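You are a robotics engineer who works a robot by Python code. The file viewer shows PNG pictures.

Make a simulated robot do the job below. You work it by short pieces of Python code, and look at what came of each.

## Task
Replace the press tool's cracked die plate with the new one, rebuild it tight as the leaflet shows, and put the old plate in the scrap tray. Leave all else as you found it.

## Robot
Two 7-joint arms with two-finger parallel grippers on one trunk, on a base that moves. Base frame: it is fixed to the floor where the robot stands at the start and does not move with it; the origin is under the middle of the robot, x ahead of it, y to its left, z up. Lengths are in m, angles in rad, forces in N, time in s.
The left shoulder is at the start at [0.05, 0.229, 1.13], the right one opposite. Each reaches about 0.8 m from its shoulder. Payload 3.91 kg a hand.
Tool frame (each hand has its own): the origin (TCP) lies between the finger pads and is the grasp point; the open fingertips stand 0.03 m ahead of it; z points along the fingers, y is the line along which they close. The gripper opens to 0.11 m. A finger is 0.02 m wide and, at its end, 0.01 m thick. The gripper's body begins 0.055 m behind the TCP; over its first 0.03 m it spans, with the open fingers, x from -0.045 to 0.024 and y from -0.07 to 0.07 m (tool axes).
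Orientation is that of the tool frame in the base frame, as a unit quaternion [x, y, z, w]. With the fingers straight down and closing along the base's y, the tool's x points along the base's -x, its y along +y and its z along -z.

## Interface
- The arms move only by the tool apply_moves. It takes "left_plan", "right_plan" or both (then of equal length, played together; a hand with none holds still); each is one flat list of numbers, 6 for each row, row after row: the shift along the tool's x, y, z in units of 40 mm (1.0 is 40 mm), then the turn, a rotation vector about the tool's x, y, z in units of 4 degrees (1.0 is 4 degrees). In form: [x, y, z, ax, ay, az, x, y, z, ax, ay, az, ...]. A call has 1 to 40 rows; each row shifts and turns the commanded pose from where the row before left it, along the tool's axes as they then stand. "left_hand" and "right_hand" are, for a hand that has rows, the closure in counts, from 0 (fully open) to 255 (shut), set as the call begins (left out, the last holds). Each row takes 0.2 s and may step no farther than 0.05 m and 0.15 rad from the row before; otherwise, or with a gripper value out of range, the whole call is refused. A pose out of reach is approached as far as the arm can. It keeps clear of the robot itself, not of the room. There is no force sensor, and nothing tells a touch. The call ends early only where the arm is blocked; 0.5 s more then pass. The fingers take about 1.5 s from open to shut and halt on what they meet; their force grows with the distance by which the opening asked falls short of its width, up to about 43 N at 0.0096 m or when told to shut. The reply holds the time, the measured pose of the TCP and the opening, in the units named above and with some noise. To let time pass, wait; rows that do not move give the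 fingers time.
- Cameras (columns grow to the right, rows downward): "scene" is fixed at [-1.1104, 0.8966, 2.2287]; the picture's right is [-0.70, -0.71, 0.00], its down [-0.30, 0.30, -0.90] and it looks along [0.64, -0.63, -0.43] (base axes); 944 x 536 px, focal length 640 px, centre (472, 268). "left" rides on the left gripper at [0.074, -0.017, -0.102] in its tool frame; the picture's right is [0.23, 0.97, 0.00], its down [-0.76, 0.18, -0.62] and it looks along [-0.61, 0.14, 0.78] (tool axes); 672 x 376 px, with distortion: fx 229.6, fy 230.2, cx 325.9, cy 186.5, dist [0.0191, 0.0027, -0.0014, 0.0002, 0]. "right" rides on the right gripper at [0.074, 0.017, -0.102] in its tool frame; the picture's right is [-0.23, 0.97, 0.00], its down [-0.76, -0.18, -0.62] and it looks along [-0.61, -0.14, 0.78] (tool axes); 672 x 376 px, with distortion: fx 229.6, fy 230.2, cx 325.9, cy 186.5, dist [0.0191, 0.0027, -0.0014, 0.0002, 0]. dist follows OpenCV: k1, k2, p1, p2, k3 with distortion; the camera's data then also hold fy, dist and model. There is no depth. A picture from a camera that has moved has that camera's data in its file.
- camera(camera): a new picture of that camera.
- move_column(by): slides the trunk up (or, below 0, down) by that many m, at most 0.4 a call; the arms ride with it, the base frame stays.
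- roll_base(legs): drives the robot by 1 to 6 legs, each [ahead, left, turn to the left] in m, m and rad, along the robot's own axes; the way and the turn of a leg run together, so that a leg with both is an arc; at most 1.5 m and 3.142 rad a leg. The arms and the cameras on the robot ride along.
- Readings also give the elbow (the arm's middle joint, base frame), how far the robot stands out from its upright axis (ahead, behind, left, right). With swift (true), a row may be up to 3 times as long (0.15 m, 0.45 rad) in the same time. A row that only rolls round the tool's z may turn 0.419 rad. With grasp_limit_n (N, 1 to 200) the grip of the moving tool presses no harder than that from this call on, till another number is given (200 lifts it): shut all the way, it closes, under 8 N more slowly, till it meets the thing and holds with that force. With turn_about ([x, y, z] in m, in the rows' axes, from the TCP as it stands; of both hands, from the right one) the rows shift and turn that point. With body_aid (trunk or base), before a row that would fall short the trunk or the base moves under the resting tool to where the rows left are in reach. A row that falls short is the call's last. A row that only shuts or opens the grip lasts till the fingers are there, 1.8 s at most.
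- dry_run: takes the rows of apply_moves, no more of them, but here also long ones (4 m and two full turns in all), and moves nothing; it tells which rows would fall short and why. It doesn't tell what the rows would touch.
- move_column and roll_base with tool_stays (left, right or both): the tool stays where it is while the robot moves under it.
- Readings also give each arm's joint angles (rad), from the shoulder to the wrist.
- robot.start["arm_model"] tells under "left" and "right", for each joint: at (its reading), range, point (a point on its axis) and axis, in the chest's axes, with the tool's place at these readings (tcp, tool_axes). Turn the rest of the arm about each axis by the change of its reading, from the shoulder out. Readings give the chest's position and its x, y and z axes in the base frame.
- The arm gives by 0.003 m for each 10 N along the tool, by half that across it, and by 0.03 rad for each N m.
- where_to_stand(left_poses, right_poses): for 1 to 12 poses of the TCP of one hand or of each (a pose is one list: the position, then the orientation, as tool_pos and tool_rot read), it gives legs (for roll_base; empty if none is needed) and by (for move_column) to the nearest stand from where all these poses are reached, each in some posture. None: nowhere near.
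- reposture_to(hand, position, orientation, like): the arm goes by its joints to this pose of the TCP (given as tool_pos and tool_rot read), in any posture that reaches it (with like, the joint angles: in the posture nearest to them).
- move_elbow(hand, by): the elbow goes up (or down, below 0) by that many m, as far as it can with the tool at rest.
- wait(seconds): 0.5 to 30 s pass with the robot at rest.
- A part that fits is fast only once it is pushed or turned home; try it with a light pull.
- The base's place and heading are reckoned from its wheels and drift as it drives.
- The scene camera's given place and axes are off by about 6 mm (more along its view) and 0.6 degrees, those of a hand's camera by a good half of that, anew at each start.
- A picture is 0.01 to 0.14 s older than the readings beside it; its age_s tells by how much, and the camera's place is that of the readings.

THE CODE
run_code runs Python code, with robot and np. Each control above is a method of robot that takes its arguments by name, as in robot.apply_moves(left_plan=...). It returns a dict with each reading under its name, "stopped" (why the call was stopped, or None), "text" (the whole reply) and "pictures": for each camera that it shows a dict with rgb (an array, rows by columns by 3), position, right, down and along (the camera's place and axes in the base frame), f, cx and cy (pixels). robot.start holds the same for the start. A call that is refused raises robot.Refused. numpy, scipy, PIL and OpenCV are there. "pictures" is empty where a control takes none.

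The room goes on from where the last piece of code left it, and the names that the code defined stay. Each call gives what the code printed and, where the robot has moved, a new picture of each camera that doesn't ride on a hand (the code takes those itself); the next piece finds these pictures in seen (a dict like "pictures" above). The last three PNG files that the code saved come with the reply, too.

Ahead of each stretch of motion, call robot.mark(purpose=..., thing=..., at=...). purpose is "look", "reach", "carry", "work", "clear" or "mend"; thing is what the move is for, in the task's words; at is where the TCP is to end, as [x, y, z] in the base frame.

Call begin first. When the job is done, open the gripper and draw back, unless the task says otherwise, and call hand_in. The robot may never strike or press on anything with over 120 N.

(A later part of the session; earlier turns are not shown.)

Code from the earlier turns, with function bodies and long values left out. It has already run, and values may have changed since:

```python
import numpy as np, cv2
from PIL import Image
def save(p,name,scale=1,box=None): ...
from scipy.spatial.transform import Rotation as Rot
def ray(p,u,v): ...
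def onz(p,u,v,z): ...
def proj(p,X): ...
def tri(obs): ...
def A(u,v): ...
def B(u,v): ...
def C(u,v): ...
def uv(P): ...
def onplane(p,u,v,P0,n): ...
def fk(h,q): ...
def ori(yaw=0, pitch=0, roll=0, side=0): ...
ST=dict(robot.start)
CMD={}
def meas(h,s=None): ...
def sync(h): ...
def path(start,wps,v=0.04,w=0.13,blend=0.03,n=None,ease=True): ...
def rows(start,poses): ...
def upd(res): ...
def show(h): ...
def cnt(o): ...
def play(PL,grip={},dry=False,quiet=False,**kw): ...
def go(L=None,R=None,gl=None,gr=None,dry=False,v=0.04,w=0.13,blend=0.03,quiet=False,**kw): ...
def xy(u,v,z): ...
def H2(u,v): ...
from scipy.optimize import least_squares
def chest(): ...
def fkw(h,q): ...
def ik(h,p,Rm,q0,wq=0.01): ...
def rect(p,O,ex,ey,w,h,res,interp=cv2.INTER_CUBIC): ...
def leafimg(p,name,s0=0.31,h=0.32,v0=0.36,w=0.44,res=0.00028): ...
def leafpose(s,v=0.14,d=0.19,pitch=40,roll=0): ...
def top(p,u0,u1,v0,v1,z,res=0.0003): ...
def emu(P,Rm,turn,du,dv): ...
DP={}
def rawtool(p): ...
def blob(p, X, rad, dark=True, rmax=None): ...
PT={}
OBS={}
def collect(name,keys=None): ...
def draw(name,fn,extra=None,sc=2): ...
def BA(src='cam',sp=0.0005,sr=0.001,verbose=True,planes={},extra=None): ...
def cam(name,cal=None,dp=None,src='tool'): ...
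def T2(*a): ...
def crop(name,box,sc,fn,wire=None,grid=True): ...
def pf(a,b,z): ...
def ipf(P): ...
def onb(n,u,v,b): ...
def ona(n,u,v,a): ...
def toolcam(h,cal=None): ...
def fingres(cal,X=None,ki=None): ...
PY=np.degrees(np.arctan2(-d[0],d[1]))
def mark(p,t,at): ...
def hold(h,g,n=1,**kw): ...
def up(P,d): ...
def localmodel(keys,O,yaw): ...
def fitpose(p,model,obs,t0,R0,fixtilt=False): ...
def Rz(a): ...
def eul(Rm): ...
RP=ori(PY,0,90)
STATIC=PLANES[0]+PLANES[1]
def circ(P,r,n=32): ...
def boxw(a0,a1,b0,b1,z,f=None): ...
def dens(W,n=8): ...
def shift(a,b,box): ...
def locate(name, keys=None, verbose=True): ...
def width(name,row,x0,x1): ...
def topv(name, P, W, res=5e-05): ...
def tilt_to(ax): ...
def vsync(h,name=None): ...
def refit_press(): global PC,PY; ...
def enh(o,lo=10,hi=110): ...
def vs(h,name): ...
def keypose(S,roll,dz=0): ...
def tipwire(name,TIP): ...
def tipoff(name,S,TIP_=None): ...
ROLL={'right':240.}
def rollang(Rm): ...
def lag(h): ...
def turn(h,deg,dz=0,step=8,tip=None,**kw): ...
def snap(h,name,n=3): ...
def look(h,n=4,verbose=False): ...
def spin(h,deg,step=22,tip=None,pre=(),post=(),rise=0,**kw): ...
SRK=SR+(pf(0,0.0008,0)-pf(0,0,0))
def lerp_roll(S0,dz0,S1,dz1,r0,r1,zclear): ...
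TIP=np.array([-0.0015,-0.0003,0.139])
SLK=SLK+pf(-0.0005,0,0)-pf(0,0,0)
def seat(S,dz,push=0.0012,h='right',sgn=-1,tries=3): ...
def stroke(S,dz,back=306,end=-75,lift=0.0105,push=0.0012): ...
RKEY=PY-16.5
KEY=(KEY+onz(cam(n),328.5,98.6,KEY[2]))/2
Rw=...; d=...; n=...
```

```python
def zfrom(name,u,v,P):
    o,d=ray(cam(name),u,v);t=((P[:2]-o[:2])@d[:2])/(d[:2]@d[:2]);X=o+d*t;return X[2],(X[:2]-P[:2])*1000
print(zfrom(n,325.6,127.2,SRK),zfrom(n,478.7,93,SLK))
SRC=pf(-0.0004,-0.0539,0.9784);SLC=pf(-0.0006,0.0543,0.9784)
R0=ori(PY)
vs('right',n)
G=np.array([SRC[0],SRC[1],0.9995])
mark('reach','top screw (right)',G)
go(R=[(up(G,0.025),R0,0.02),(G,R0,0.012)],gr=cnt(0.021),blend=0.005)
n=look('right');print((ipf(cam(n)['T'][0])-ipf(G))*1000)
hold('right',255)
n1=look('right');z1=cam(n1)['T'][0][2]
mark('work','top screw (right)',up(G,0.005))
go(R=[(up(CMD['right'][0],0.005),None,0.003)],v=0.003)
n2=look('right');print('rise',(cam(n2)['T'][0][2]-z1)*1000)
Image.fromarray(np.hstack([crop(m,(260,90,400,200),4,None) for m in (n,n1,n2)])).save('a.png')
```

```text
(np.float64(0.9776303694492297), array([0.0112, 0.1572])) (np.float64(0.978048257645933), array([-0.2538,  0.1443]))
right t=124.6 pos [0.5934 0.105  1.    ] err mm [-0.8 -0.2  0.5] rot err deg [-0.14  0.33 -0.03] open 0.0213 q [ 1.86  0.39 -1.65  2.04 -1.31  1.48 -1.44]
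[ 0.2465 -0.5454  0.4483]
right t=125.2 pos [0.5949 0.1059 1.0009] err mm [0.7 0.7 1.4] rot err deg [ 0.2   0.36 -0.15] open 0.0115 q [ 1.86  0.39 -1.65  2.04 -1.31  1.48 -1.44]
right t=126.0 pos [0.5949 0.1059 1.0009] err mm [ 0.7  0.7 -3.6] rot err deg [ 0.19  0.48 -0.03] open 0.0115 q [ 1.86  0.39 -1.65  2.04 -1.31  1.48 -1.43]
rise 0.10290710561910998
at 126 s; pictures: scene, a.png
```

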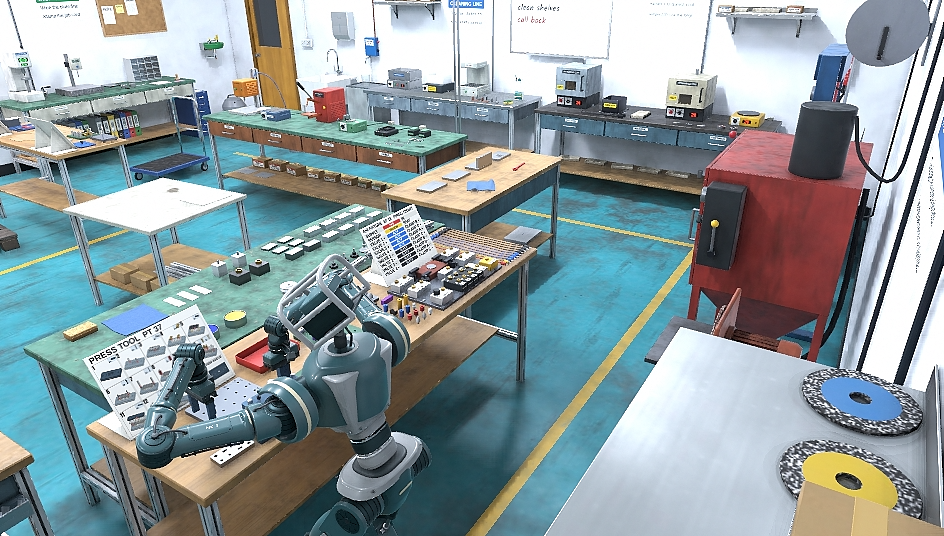

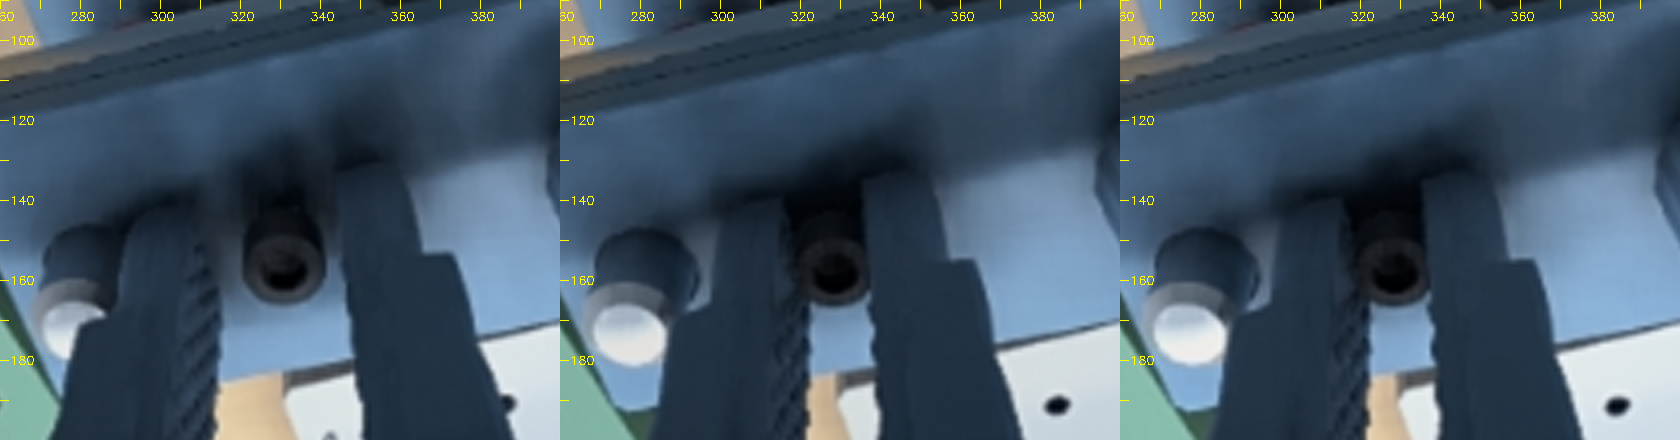

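```python
AXS=onz(toolcam('right'),328.3,157.5,0.0226);print(AXS);AXS[1]=0
print(ipf(cam(n1)['T'][0]+cam(n1)['T'][1]@AXS))
CMD['right']=(CMD['right'][0],CMD['right'][1]);ROLL['right']=0
# relax the side load and leave about 2 mm of pull
tp,Rt=cam(n1)['T'];lat=(tp-cam(n)['T'][0])*[1,1,0]
go(R=[(CMD['right'][0]+lat+[0,0,-0.002],None,0.004)],quiet=True)
zf=cam(n1)['T'][0][2]
def height(h='right'): 
    m=look(h);z=(cam(m)['T'][0][2]-zf)*1000;print(m,'rise %.2f'%z,'roll',ROLL[h],'open',ST[h+'_opening']);return z
spin('right',-78,tip=AXS,step=18);z=height()
def fstroke(back=315,z=0):
    hold('right',cnt(0.019),quiet=True)
    spin('right',back,tip=AXS,pre=(-0.002,));
    m=look('right');tp,Rt=cam(m)['T'];print('axis off',((ipf(tp+Rt@AXS)-ipf(SAX))*1000).round(2))
    hold('right',255,quiet=True);z0=height()
    spin('right',-back,tip=AXS,step=20,pre=(0.003,));return height()-z0
SAX=cam(n1)['T'][0]+cam(n1)['T'][1]@AXS
if z<1.5: print(fstroke())
```

```text
[-0.0003 -0.0003  0.0226]
[ 0.     -0.0529  0.9775]
r_33 rise 0.32 roll -78 open 0.0115
axis off [ 0.2  -1.59  0.52]
r_35 rise 0.61 roll 237 open 0.0119
r_36 rise 1.44 roll -78 open 0.0118
0.83082006008528
at 137 s; pictures: scene
```

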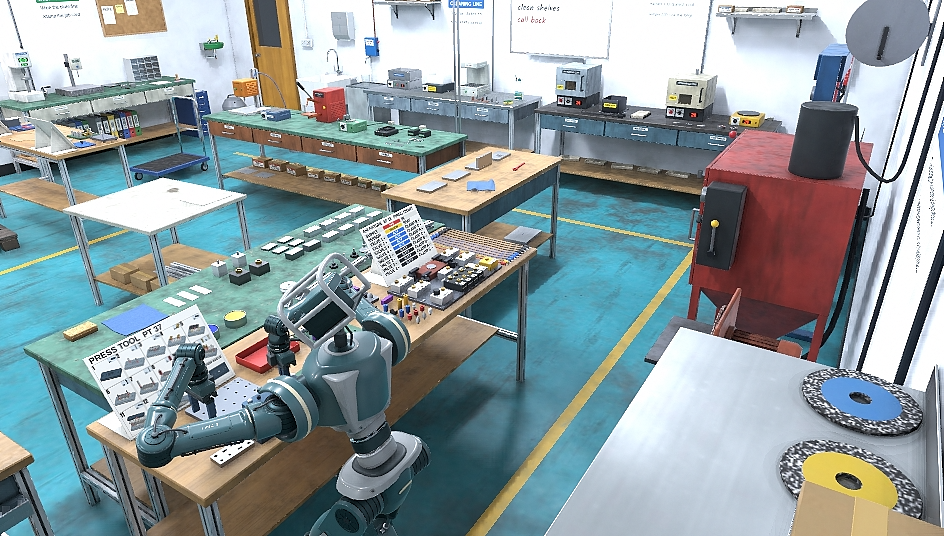

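```python
def fstroke(back=315,down=0.002,pull=0.004):
    hold('right',cnt(0.019),quiet=True)
    spin('right',back,tip=AXS,pre=(-down,));
    m=look('right');tp,Rt=cam(m)['T'];print('axis off',((ipf(tp+Rt@AXS)-ipf(SAX))*1000).round(2))
    hold('right',255,quiet=True);z0=height()
    spin('right',-back,tip=AXS,step=20,pre=(pull,));return height()-z0
tot=1608
dz=fstroke();tot+=315;print(tot,dz)
if dz<2.2: dz=fstroke(down=0.003);tot+=315;print(tot,dz)
```

```text
axis off [-0.12 -2.18  2.43]
r_38 rise 2.11 roll 237 open 0.0119
r_39 rise 5.44 roll -78 open 0.0119
1923 3.3310856583308457
at 147 s; pictures: scene
```

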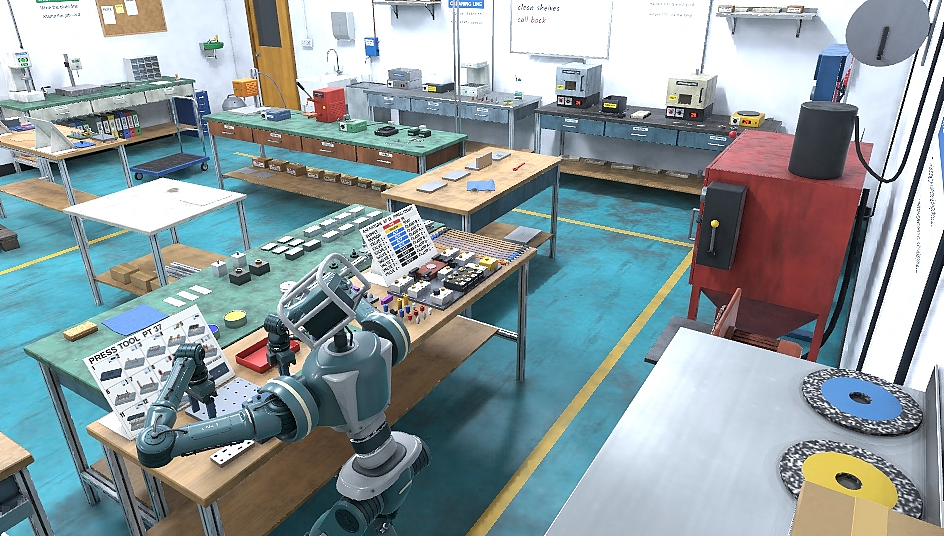

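```python
vs('right','r_39');p,Rm=CMD['right']
print(ipf(p))
K=PT['k10']
mark('carry','top screw (right)',up(K,0.04))
Rw=[(up(p,0.034),Rm,0.012),(up(p,0.05),ori(PY,0,-70)),(np.array([K[0],K[1],1.03])+pf(0,0.02,0)-pf(0,0,0),ori(PY,0,-30)),(up(K,0.07),ori(PY))]
go(R=Rw,blend=0.012);ROLL['right']=0
n=look('right',8,True);crop(n,(280,80,380,190),8,'a.png')
```

```text
[-0.0005 -0.0548  1.0055]
right t=150.6 pos [ 0.6525 -0.0105  0.9426] err mm [ 0.5 -0.5  1.9] rot err deg [-0.34 -0.03 -0.38] open 0.0119 q [ 1.7   0.8  -1.71  2.15 -1.52  1.49 -1.71]
r_40 16 dp [ 0.53  0.79 -0.57] [-0.02  0.    0.07] rms 0.08
at 151 s; pictures: scene, a.png
```

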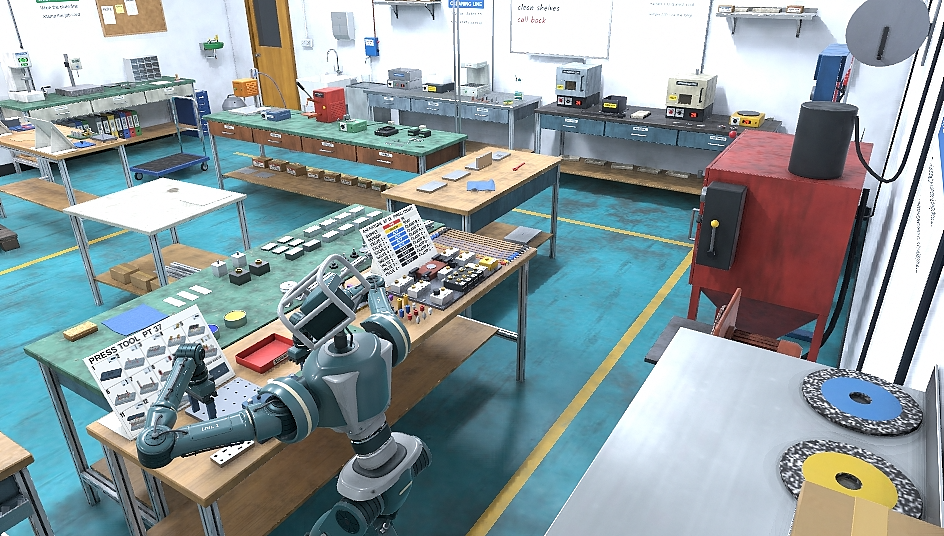

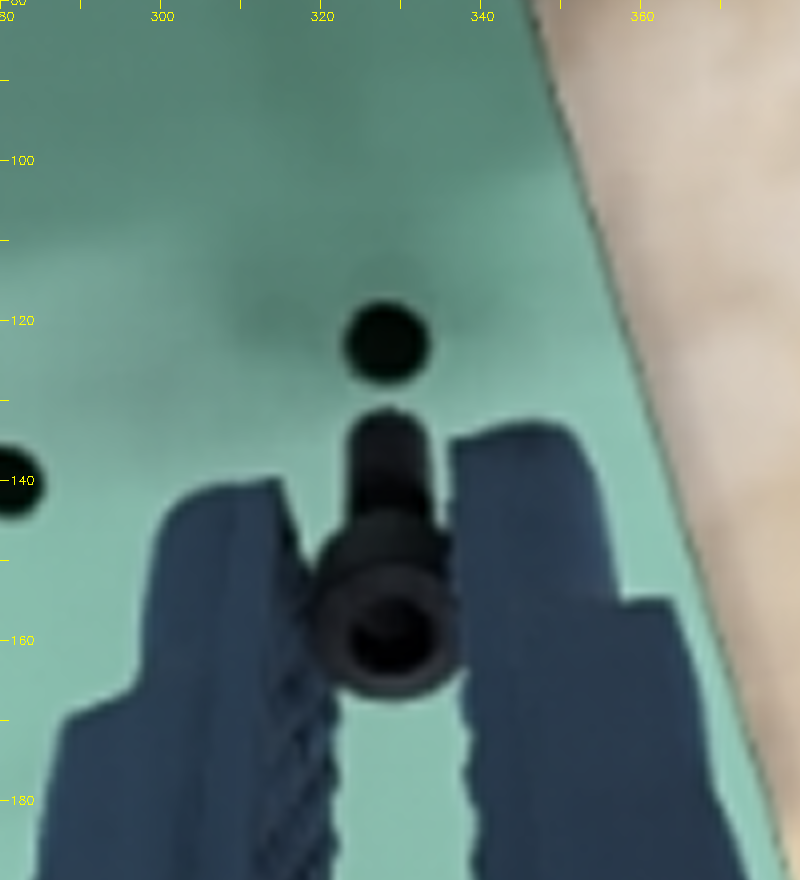

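```python
def zT(h,u,v,x=0,y=0):
    o,d=ray(toolcam(h),u,v);t=((np.array([x,y])-o[:2])@d[:2])/(d[:2]@d[:2]);return o+d*t
hd=zT('right',328.6,159,-0.0003);tipS=zT('right',328.5,135.7,-0.0003);print(hd,tipS,tipS[2]-hd[2])
def mv(h,wps,g=None,**kw): return go(L=wps,gl=g,**kw) if h=='left' else go(R=wps,gr=g,**kw)
def off(name,tip,H):
    tp,Rt=cam(name)['T'];d=(ipf(tp+Rt@tip)-ipf(H))*1000;print(name,'off mm',d.round(2));return d
def insert(h,tip,H,Rm,depth,name=None,hover=0.002,first=0.004,v=0.008,tries=3,quiet=True):
    P=lambda dz:(up(H,dz)-Rm@tip,Rm)
    n=name or look(h);d=off(n,tip,H)
    if d[2]>hover*1000+2.5:
        vs(h,n);mv(h,[P(hover+min(0.008,d[2]/2000))+(0.015,),P(hover)+(0.006,)],blend=0.003,quiet=True);n=look(h);d=off(n,tip,H)
    for i in range(tries):
        vs(h,n);mv(h,[P(min(hover,0.0012))+(0.003,),P(-first)+(0.003,)],blend=0,quiet=True);n=look(h);d=off(n,tip,H)
        if d[2]<-first*1000*0.5: break
        print('stopped at the mouth')
        p,Q=CMD[h];mv(h,[(up(p,first+0.0015),Q,0.004)],quiet=True);n=look(h);d=off(n,tip,H)
    else: return False,n
    if depth>first:
        p,Q=CMD[h];lat=(pf(-d[0]/1000,-d[1]/1000,0)-pf(0,0,0))*0.5
        mv(h,[(up(p+lat,-(depth-first)),Q,v)],quiet=True);n=look(h);d=off(n,tip,H)
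    return True,n
ok,n=insert('right',tipS,PT['k10'],ori(PY),0.0195,n)
show('right');crop(n,(280,100,380,190),6,'a.png')
```

```text
[-0.0003 -0.0001  0.0207] [-0.0003  0.0001  0.0522] 0.03148137976647512
r_40 off mm [ 1.32 -0.14 19.16]
r_41 off mm [-0.58  1.18  3.14]
r_42 off mm [ 0.26 -0.59 -6.2 ]
r_43 off mm [ -1.39  -0.49 -17.73]
right t=153.8 pos [ 0.6505 -0.0102  0.9061] err mm [-1.1 -0.4  2.7] rot err deg [-0.45 -0.15  0.19] open 0.0119 q [ 1.63  0.8  -1.77  2.15 -1.62  1.42 -1.71]
at 154 s; pictures: scene, a.png
```

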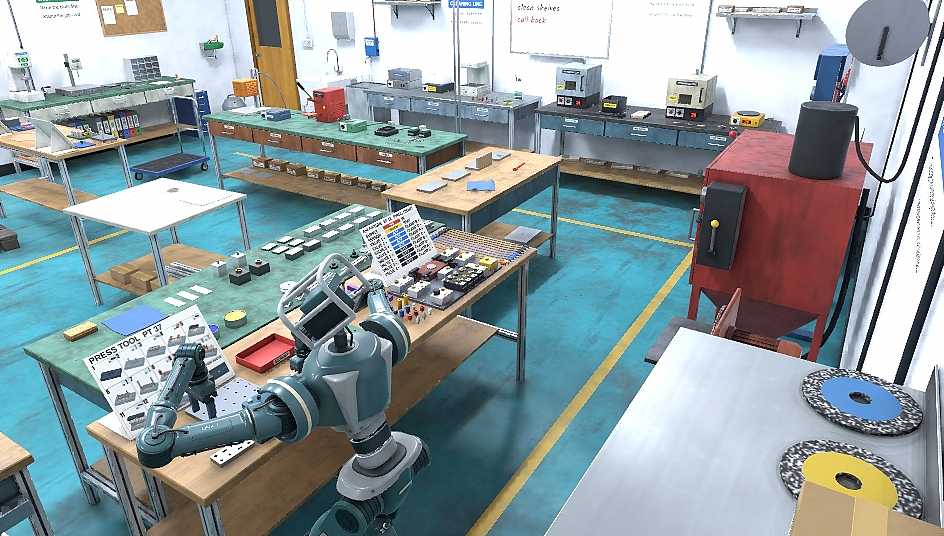

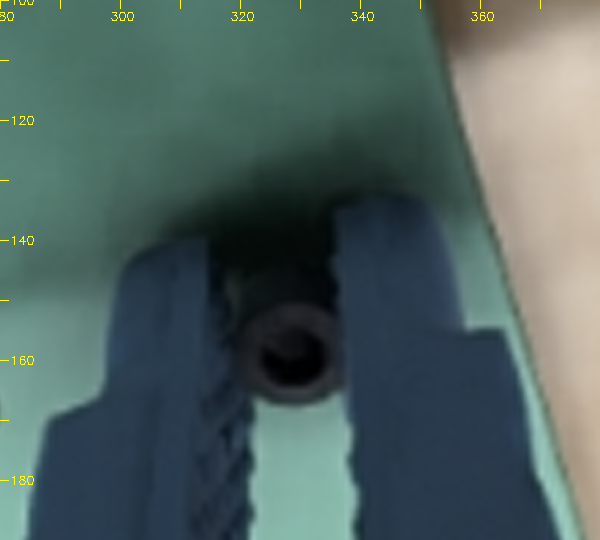

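```python
PARK={'topR':cam(n)['T']}
mark('clear','top screw (right)',up(CMD['right'][0],0.04))
hold('right',cnt(0.020),quiet=True)
vs('right',look('right'));p=CMD['right'][0]
SLC=pf(-0.0006,0.0546,0.978)
Rw=[(up(p,0.035),None),(np.array([p[0],p[1],1.03]),ori(PY,0,50)),(pf(0,-0.07,1.06),ori(PY,0,130)),(pf(0,0.03,1.06),ori(PY,0,215)),(up(SLC,0.052),ori(PY,0,237))]
go(R=Rw,dry=True,w=0.3,v=0.035)
mark('reach','top screw (left)',up(SLC,0.022))
go(R=Rw,w=0.3,v=0.035,swift=True,blend=0.025);ROLL['right']=237
n=look('right',8,True);crop(n,(280,90,380,190),6,'a.png',[circ(SLC,.0065)])
```

```text
16 rows: every row is in reach
right t=158.2 pos [0.5772 0.2147 1.0275] err mm [ 0.5  2.4 -2.5] rot err deg [-0.6  -0.23 -0.37] open 0.0198 q [ 2.26 -0.06 -1.95  1.67 -0.87  1.19  2.52]
r_45 9 dp [ 1.23  0.06 -0.44] [-0.02  0.03 -0.02] rms 0.05
at 158 s; pictures: scene, a.png
```

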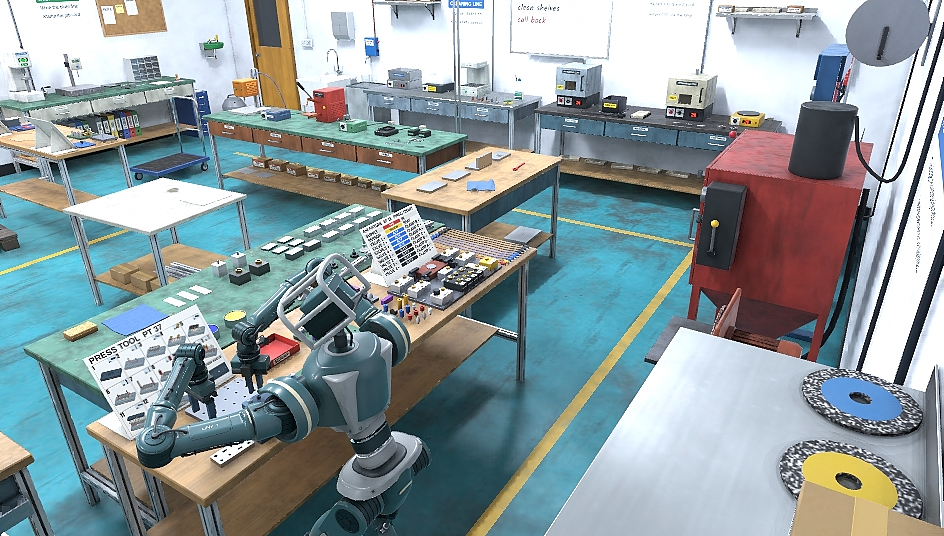

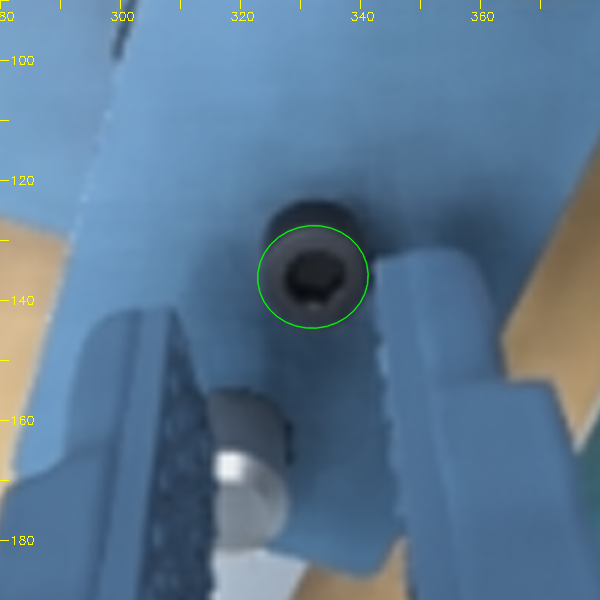

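```python
vs('right',n);G=np.array([SLC[0],SLC[1],1.0005]);Rm=ori(PY,0,237)
go(R=[(up(G,0.015),Rm,0.012),(G,Rm,0.01)],blend=0.004,quiet=True)
m=look('right');off(m,AXS,SLC)
mark('work','top screw (left)',G)
hold('right',255,quiet=True)
m=look('right');zf=cam(m)['T'][0][2];SAX=cam(m)['T'][0]+cam(m)['T'][1]@AXS;off(m,AXS,SLC)
spin('right',-315,tip=AXS,step=20,pre=(0.0025,));z=height();tot=1155+315
for i in range(2):
    dz=fstroke(down=0.0015 if i==0 else 0.003);tot+=315;print(tot,dz)
    if dz>2.2: break
```

```text
r_46 off mm [ 0.77 -1.13  0.9 ]
r_47 off mm [ 0.36 -1.5   0.53]
r_48 rise 1.56 roll -78 open 0.0114
axis off [ 0.19  1.25 -0.03]
r_50 rise -0.42 roll 237 open 0.012
r_51 rise 1.43 roll -78 open 0.0119
1785 1.854095880762685
axis off [-0.7   1.24  0.14]
r_53 rise -0.18 roll 237 open 0.0119
r_54 rise 4.95 roll -78 open 0.0118
2100 5.131255266556778
at 183 s; pictures: scene
```

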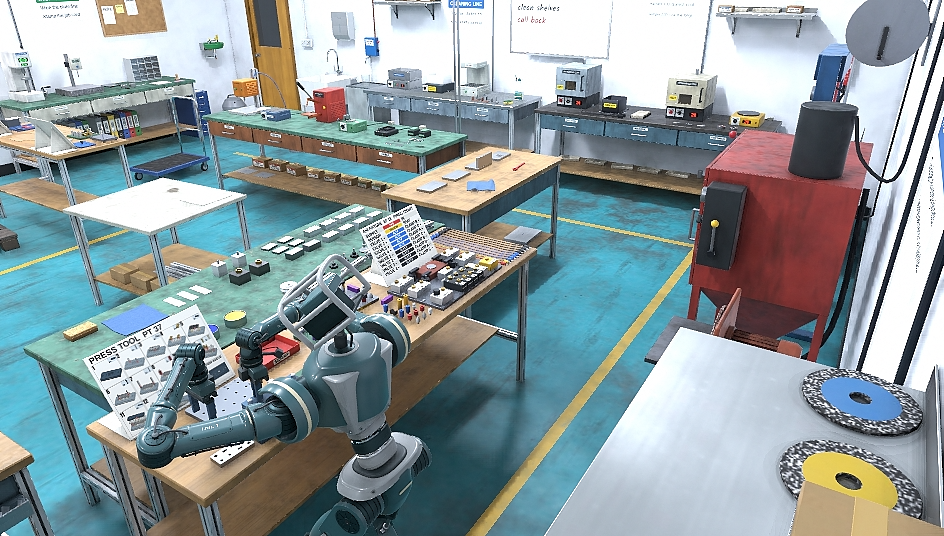

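```python
vs('right','r_54');p,Rm=CMD['right'];K=PT['k11']
mark('carry','top screw (left)',up(K,0.035))
Rw=[(up(p,0.034),Rm,0.012),(up(p,0.072),ori(PY,0,-72)),(pf(0,-0.06,1.078),ori(PY,0,-45)),(np.array([K[0],K[1],1.03]),ori(PY,0,-15)),(up(K,0.07),ori(PY))]
go(R=Rw,blend=0.02);ROLL['right']=0
n=look('right',8,True);crop(n,(295,105,365,180),7,'a.png')
```

```text
right t=186.7 pos [ 0.6663 -0.0467  0.9419] err mm [2.1 3.4 1.2] rot err deg [-0.22 -0.13  0.08] open 0.0118 q [ 1.62  0.94 -1.61  2.17 -1.56  1.56 -1.83]
r_55 15 dp [-0.   -4.05 -0.1 ] [0.2  0.11 0.21] rms 0.35
at 187 s; pictures: scene, a.png
```

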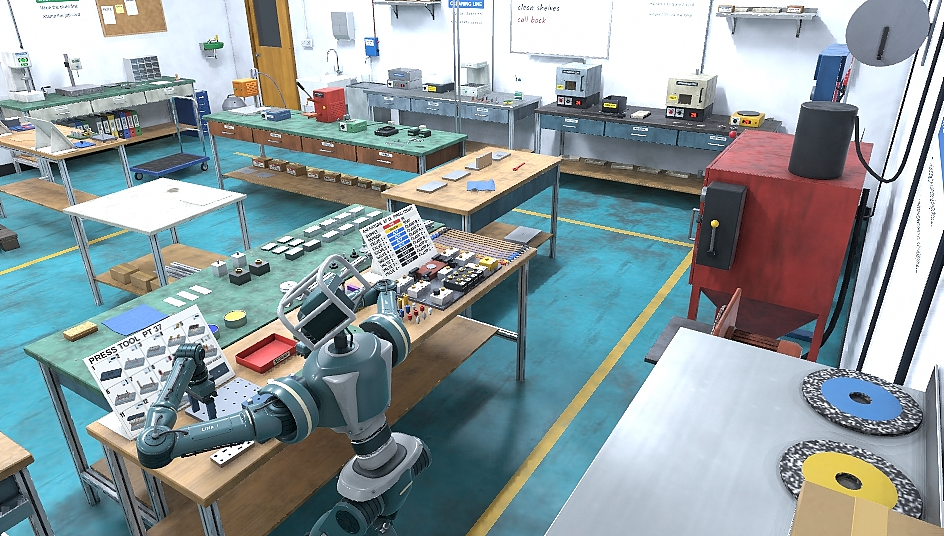

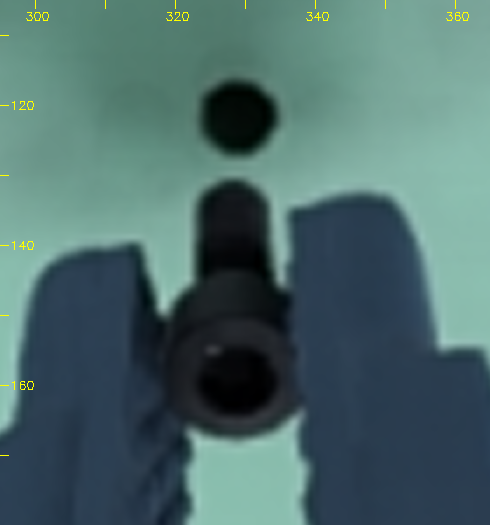

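```python
def resid(n):
    for k,U in OBS[n].items(): print(k,(proj(cam(n),PT[k])[0]-U).round(2),end='; ')
    print()
resid(n);draw(n,'a.png');print(ST['chest position'],ST['robot x, y, heading'])
```

```text
A4 [ 1.08 -0.1 ]; B4 [ 0.88 -0.04]; B3 [ 0.67 -0.07]; C4 [0.03 0.2 ]; C3 [0.17 0.02]; C2 [ 0.08 -0.06]; C1 [-0.05 -0.09]; D2 [-0.61  0.06]; D1 [-0.34 -0.02]; k00 [-0.43 -0.07]; k12 [-0.19 -0.08]; k13 [-0.27 -0.05]; k20 [-0.23  0.49]; k21 [0.08 0.17]; k24 [ 0.11 -0.09]; 
[0.2624, 0.0505, 1.129] [0.2634, 0.0505, 0.239]
at 187 s; pictures: a.png
```

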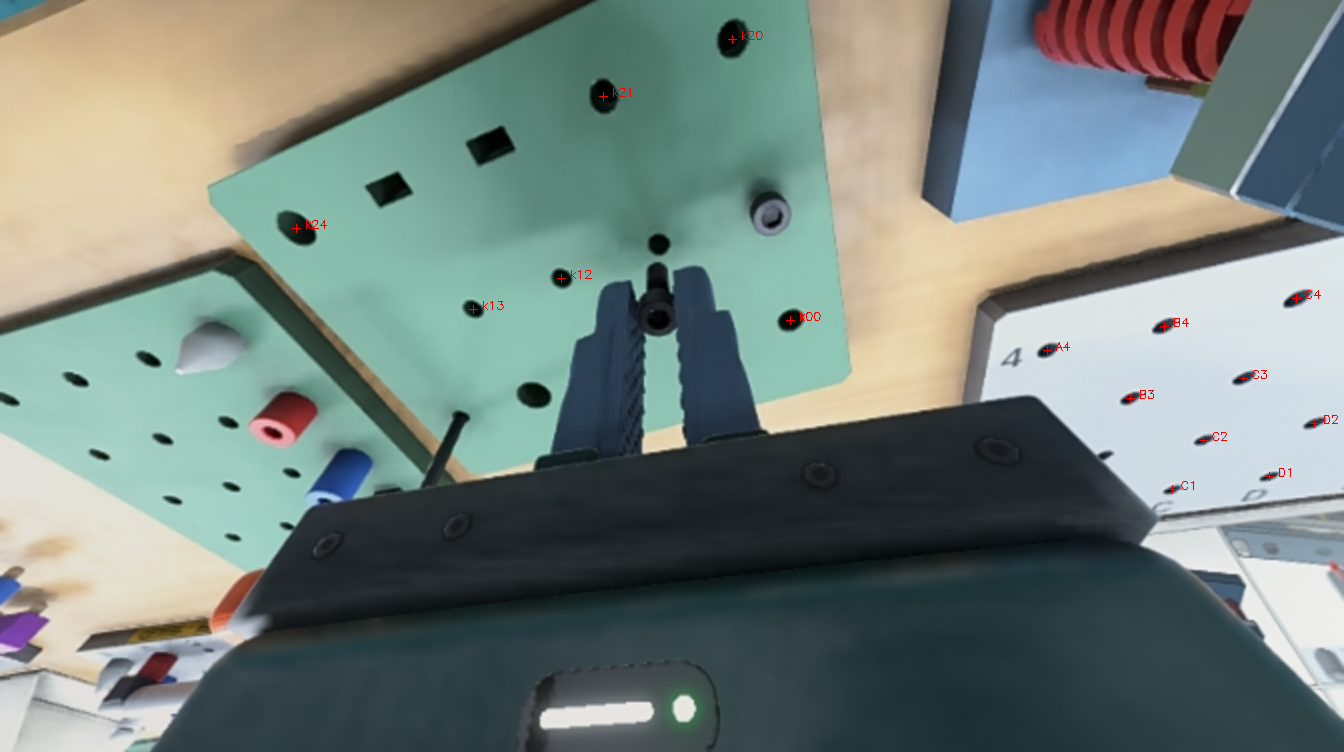

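```python
def rackfit(n,apply=False,sp=0.001):
    o=OBS[n];ks=[k for k in o if k in STATIC];X=np.array([PT[k] for k in ks]);U=np.array([o[k] for k in ks]);isr=np.array([k[0]=='k' for k in ks]);c=PT['k11'].copy()
    def mvp(X,x): return (X-c)@Rz(np.degrees(x[8])).T+c+[x[6],x[7],0]
    def f(x):
        Y=X.copy();Y[isr]=mvp(X[isr],x);return np.r_[(proj(cam(n,dp=x[:6]),Y)-U).ravel()/0.1,x[:6]/np.r_[[sp]*3,[.0015]*3],x[6:]/[.003,.003,.03]]
    s=least_squares(f,np.zeros(9),x_scale=0.001,loss='soft_l1');x=s.x
    print(n,isr.sum(),(~isr).sum(),'dp',(x[:3]*1000).round(2),np.degrees(x[3:6]).round(2),'rack',(x[6:8]*1000).round(2),np.degrees(x[8]).round(2),'rms %.2f'%(np.sqrt((s.fun[:-9]**2).mean())*.1))
    if apply:
        global KEY
        for k in PT:
            if k[0]=='k': PT[k]=mvp(PT[k],x)
        KEY=mvp(KEY,x);DP[n]=x[:6]
for m in ('r_25','r_28','r_29','r_40','r_41','r_43','r_44','r_55'): rackfit(m)
snap('right','r_55b',8);locate('r_55b');rackfit('r_55b');print(shift('r_55','r_55b',(200,20,400,100)))
```

```text
r_25 5 9 dp [ 0.65 -1.17  0.91] [ 0.02  0.02 -0.15] rack [-0.22  0.19] -0.05 rms 0.05
r_28 5 7 dp [ 0.99  0.05 -0.98] [-0.01  0.    0.03] rack [-0.02 -0.05] 0.02 rms 0.03
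r_29 11 10 dp [0.12 0.43 0.97] [ 0.14 -0.1  -0.11] rack [-0.11  0.01] -0.06 rms 0.04
r_40 7 9 dp [ 0.43  0.91 -0.65] [-0.02 -0.02  0.04] rack [-0.13  0.14] -0.04 rms 0.08
r_41 7 5 dp [-0.57 -0.07 -1.08] [ 0.03 -0.02 -0.04] rack [-0.24 -0.11] -0.07 rms 0.08
r_43 6 1 dp [-0.26 -0.23 -1.01] [ 0.1  -0.01  0.01] rack [-0.07  0.1 ] -0.02 rms 0.08
r_44 5 1 dp [ 0.88 -0.4   1.24] [-0.04 -0.07 -0.03] rack [-0.89  1.53] -0.16 rms 0.08
r_55 6 9 dp [-0.36 -1.67 -0.66] [ 0.04 -0.06 -0.03] rack [-0.37  2.33] -0.14 rms 0.07
r_55b 15 dp [ 0.   -4.05 -0.1 ] [0.2  0.11 0.21] rms 0.35
r_55b 6 9 dp [-0.36 -1.67 -0.66] [ 0.04 -0.06 -0.03] rack [-0.38  2.33] -0.14 rms 0.07
[ 0. -0.]
at 187 s; pictures: none, as the robot has not moved
```

```python
def locate(name,keys=None,verbose=True):
    global KEY
    collect(name,keys or STATIC);o=OBS[name];ks=[k for k in o if k in STATIC]
    if len(ks)<2: return None
    X=np.array([PT[k] for k in ks]);U=np.array([o[k] for k in ks]);isr=np.array([k[0]=='k' for k in ks]);c=PT['k11'].copy()
    free=(~isr).sum()>=4 and isr.sum()>=1
    def mvp(X,x): return (X-c)@Rz(np.degrees(x[8])).T+c+[x[6],x[7],0]
    def f(x):
        Y=X.copy();Y[isr]=mvp(X[isr],x);return np.r_[(proj(cam(name,dp=x[:6]),Y)-U).ravel()/0.12,x[:6]/np.r_[[.0009]*3,[.001]*3],x[6:]/(np.array([.001,.001,.005]) if free else 1e-6)]
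    s=least_squares(f,np.zeros(9),x_scale=0.001,loss='soft_l1');x=s.x;DP[name]=x[:6];rms=np.sqrt((s.fun[:-9]**2).mean())*.12
    moved=free and isr.sum()>=3 and np.hypot(x[6],x[7])>0.0004
    if moved:
        for k in PT:
            if k[0]=='k': PT[k]=mvp(PT[k],x)
        KEY=mvp(KEY,x)
    if verbose or moved or rms>0.15: print(name,'rack/grey',isr.sum(),(~isr).sum(),'dp',(x[:3]*1000).round(2),np.degrees(x[3:6]).round(2),'rack',(x[6:8]*1000).round(2),'rms %.2f'%rms,'MOVED' if moved else '')
    return x
locate(n);locate(n)
tipS=zT('right',328.1,135.4,-0.0003);print(tipS,zT('right',328.6,159,-0.0003))
ok,n=insert('right',tipS,PT['k11'],ori(PY),0.014,n,first=0.003)
```

```text
r_55 rack/grey 6 9 dp [-0.28 -1.71 -0.64] [ 0.04 -0.04 -0.02] rack [-0.31  2.3 ] rms 0.07 MOVED
r_55 rack/grey 6 9 dp [-0.29 -1.67 -0.65] [ 0.04 -0.04 -0.02] rack [-0.01  0.04] rms 0.07 
[-0.0003 -0.0002  0.0527] [-0.0003 -0.0001  0.0207]
r_55 off mm [ 2.37 -1.25 17.9 ]
r_56 off mm [-1.03  0.38  1.24]
r_57 off mm [ 0.28 -0.94 -0.92]
stopped at the mouth
r_58 off mm [ 0.25 -1.21  2.41]
r_59 off mm [ 0.11  1.16 -3.03]
r_60 off mm [  0.06  -0.03 -13.54]
at 191 s; pictures: scene
```

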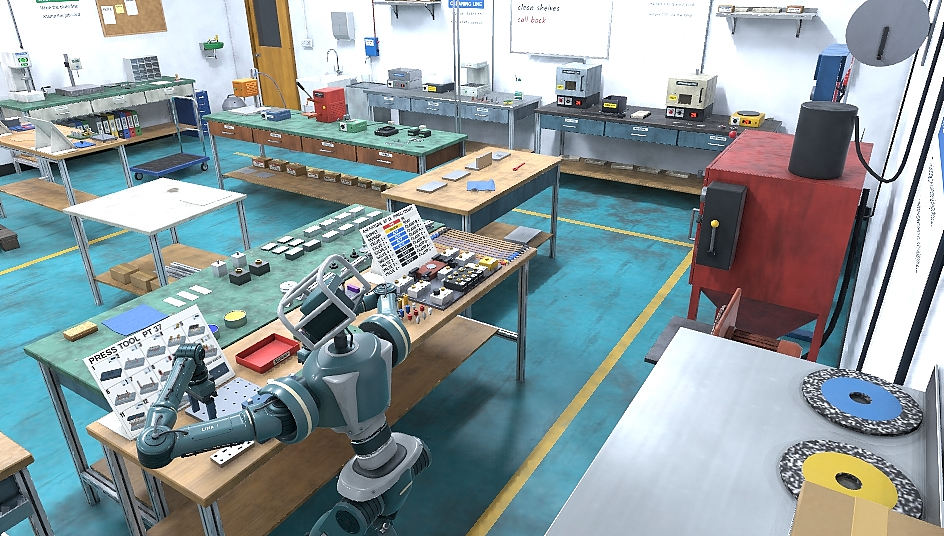

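```python
VLOG=[]
def vs(h,name,K=0.45):
    tp,Rt=cam(name)['T'];p,Rm=CMD[h];e=tp-p;r=Rot.from_matrix(Rt@Rm.T).as_rotvec();VLOG.append((h,name,e*1000,np.degrees(r)))
    CMD[h]=(p+K*e,Rot.from_rotvec(K*r).as_matrix()@Rm)
mark('clear','top screw (left)',up(CMD['right'][0],0.06))
hold('right',cnt(0.024),quiet=True)
p=CMD['right'][0];sync('left')
RW=pf(0.0,-0.225,1.02)
GT=pf(0,0,0.983)
Lw=[(pf(0,0.12,1.06),RP),(pf(0,0.02,1.055),RP),(up(GT,0.05),RP)]
mark('reach','top plate',GT)
go(L=Lw,R=[(up(p,0.04),None),(RW,ori(PY))],blend=0.025)
nl=look('left',6,True);nr=look('right',6,True)
crop(nr,(250,0,672,220),3.5,'a.png');crop(nl,(230,0,460,230),3.5,'b.png',[circ(pf(0,.086,.984),.006),circ(pf(0,0,1.006),.011),circ(pf(0,.054,.9666),.004),circ(pf(0,-.054,.9666),.004)])
```

```text
left t=194.0 pos [0.5868 0.1577 1.0318] err mm [ 0.8 -0.8 -1.2] rot err deg [ 0.17 -0.15  0.03] open 0.0776 q [ 1.74  0.37 -1.44  1.99  1.8  -1.68 -0.01]
right t=194.0 pos [ 0.6212 -0.0638  1.0218] err mm [-0.8 -0.2  1.8] rot err deg [0.1  0.12 0.19] open 0.0242 q [ 1.78  1.   -1.48  2.31 -1.31  1.69 -1.74]
l_61 rack/grey 1 16 dp [ 1.11  0.07 -1.15] [-0.11  0.09 -0.02] rack [-0.3   0.05] rms 0.06 
r_62 rack/grey 4 15 dp [-0.27  0.98 -0.39] [ 0.09 -0.   -0.03] rack [ 0.09 -0.17] rms 0.05
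at 194 s; pictures: scene, a.png, b.png
```

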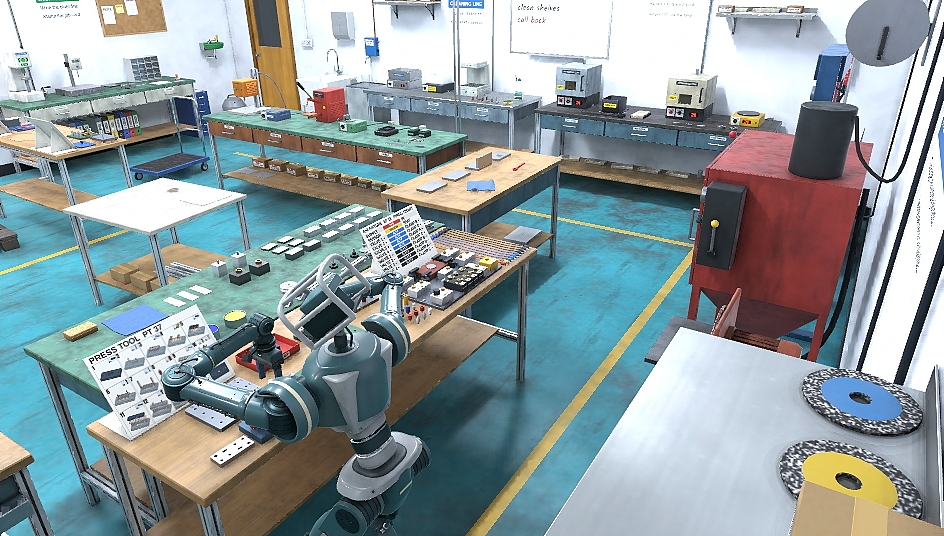

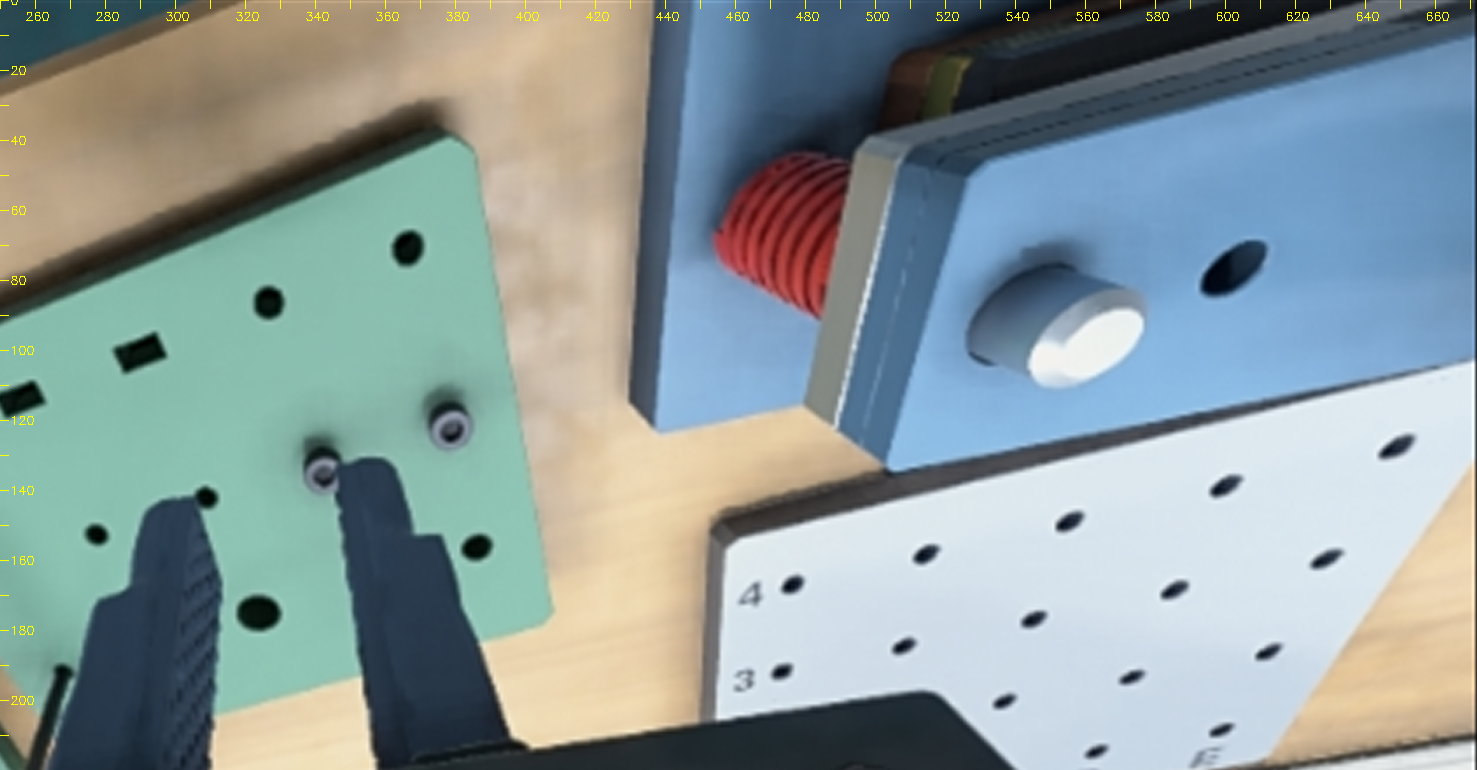

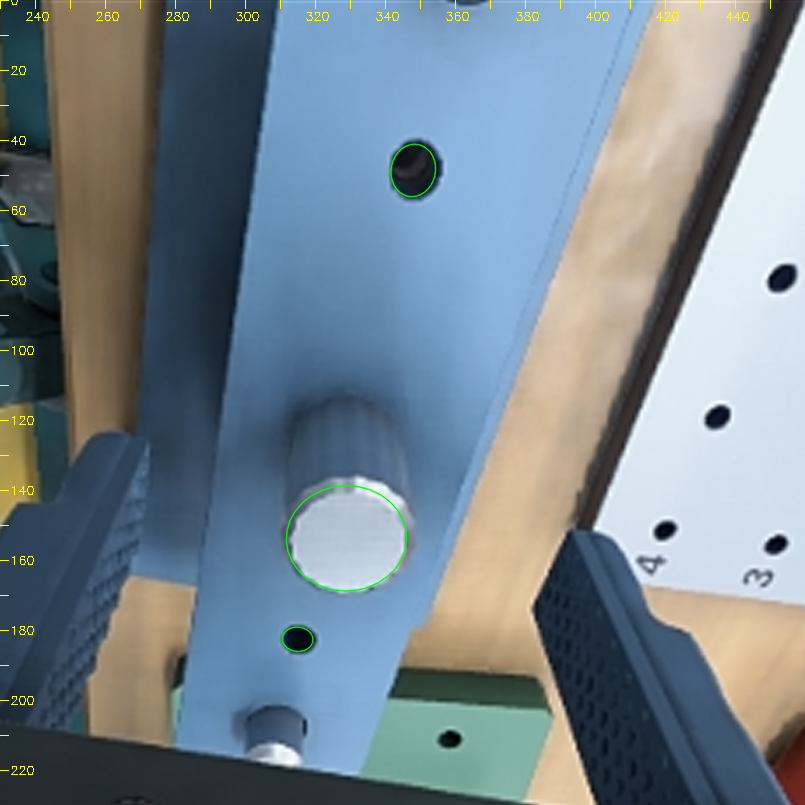

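```python
vs('left',nl,0.7)
GT=pf(0,0,0.9815)
go(L=[(up(GT,0.02),RP,0.02),(GT,RP,0.012)],quiet=True)
m=look('left');off(m,np.zeros(3),GT);vs('left',m)
hold('left',255)
m1=look('left');off(m1,np.zeros(3),GT);TPG=(cam(m1)['T'],CMD['left'],m1)
mark('work','top plate',up(GT,0.008))
go(L=[(up(CMD['left'][0],0.008),None,0.004)],v=0.004)
m2=look('left');off(m2,np.zeros(3),GT)
nr2=look('right');Image.fromarray(np.hstack([crop(x,(440,20,672,150),3.5,None) for x in (nr,nr2)])).save('a.png')
```

```text
l_63 off mm [ 0.93  0.7  -0.53]
left t=196.6 pos [0.586  0.158  0.9814] err mm [-0.4 -0.8  0.1] rot err deg [ 0.1  -0.03  0.04] open 0.0558 q [ 1.65  0.39 -1.51  2.03  1.68 -1.61  0.  ]
l_64 off mm [ 0.02  0.88 -0.7 ]
left t=197.7 pos [0.5849 0.1591 0.9837] err mm [-1.5  0.3 -5.6] rot err deg [-0.01  0.36  0.04] open 0.0558 q [ 1.66  0.39 -1.51  2.03  1.69 -1.62 -0.  ]
l_65 off mm [0.11 1.21 1.53]
at 198 s; pictures: scene, a.png
```

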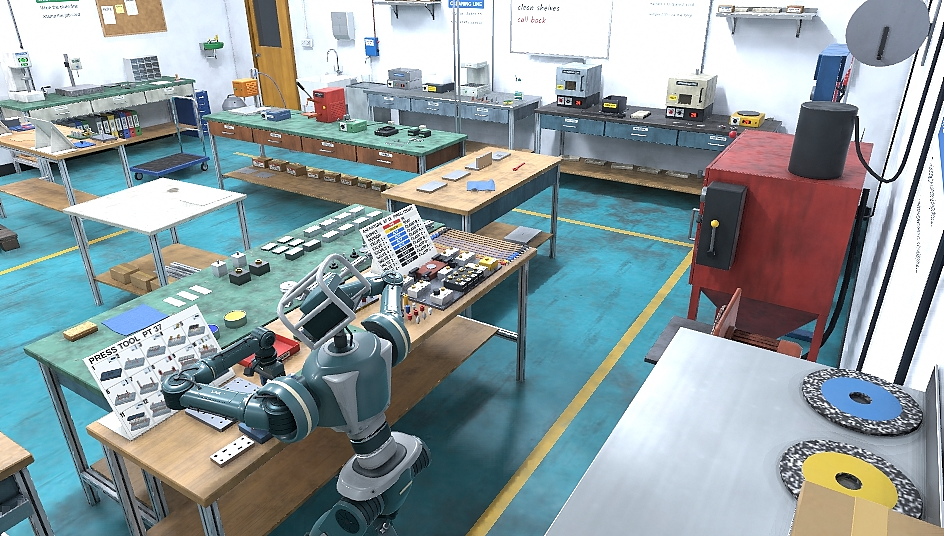

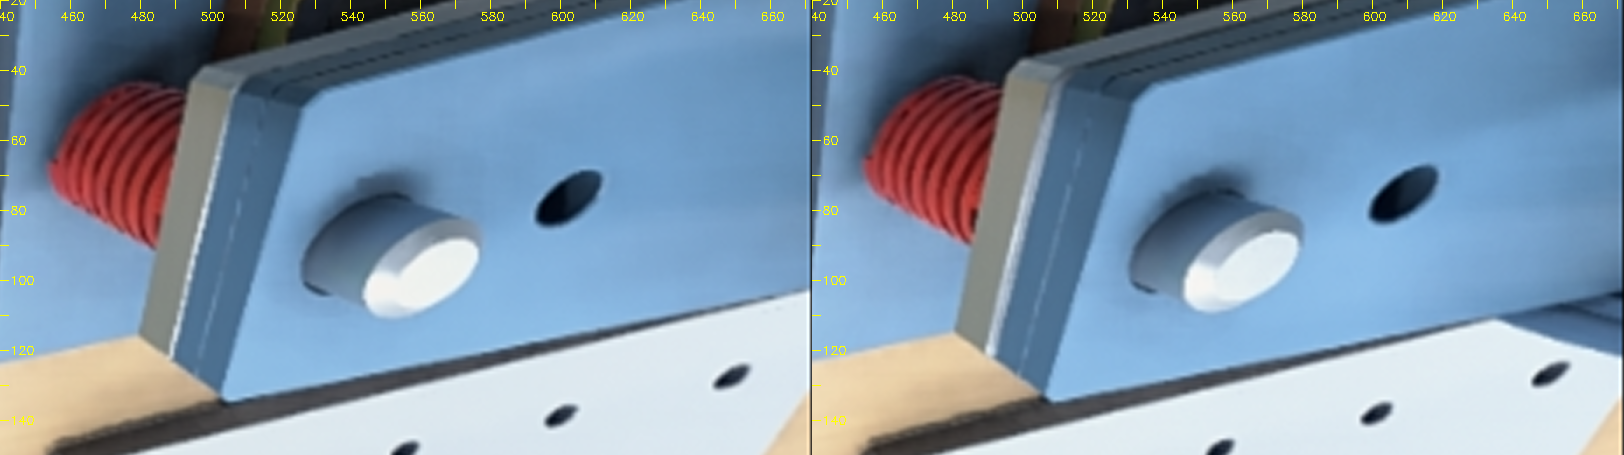

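```python
mark('carry','top plate',up(GT,0.055))
go(L=[(up(CMD['left'][0],0.018),None,0.008)])
if CMD['left'][0][2]-meas('left')[0][2]<0.009:
    go(L=[(up(CMD['left'][0],0.03),None,0.01)])
m3=look('left');off(m3,np.zeros(3),GT);print(shift(m1,m3,(340,50,400,110)))
nr2=look('right');crop(nr2,(400,0,672,170),4,'a.png');crop(m3,(230,0,480,240),3,'b.png')
```

```text
left t=199.0 pos [0.5851 0.1587 1.0062] err mm [-1.3 -0.1 -1.1] rot err deg [-0.19  0.51  0.04] open 0.0558 q [ 1.7   0.39 -1.47  2.02  1.75 -1.65 -0.01]
left t=201.0 pos [0.5847 0.1593 1.0368] err mm [-1.7  0.5 -0.5] rot err deg [-0.07  0.11  0.04] open 0.0558 q [ 1.74  0.38 -1.42  2.    1.81 -1.7  -0.01]
l_67 off mm [-0.9   1.45 56.14]
[2.19 4.06]
at 201 s; pictures: scene, a.png, b.png
```

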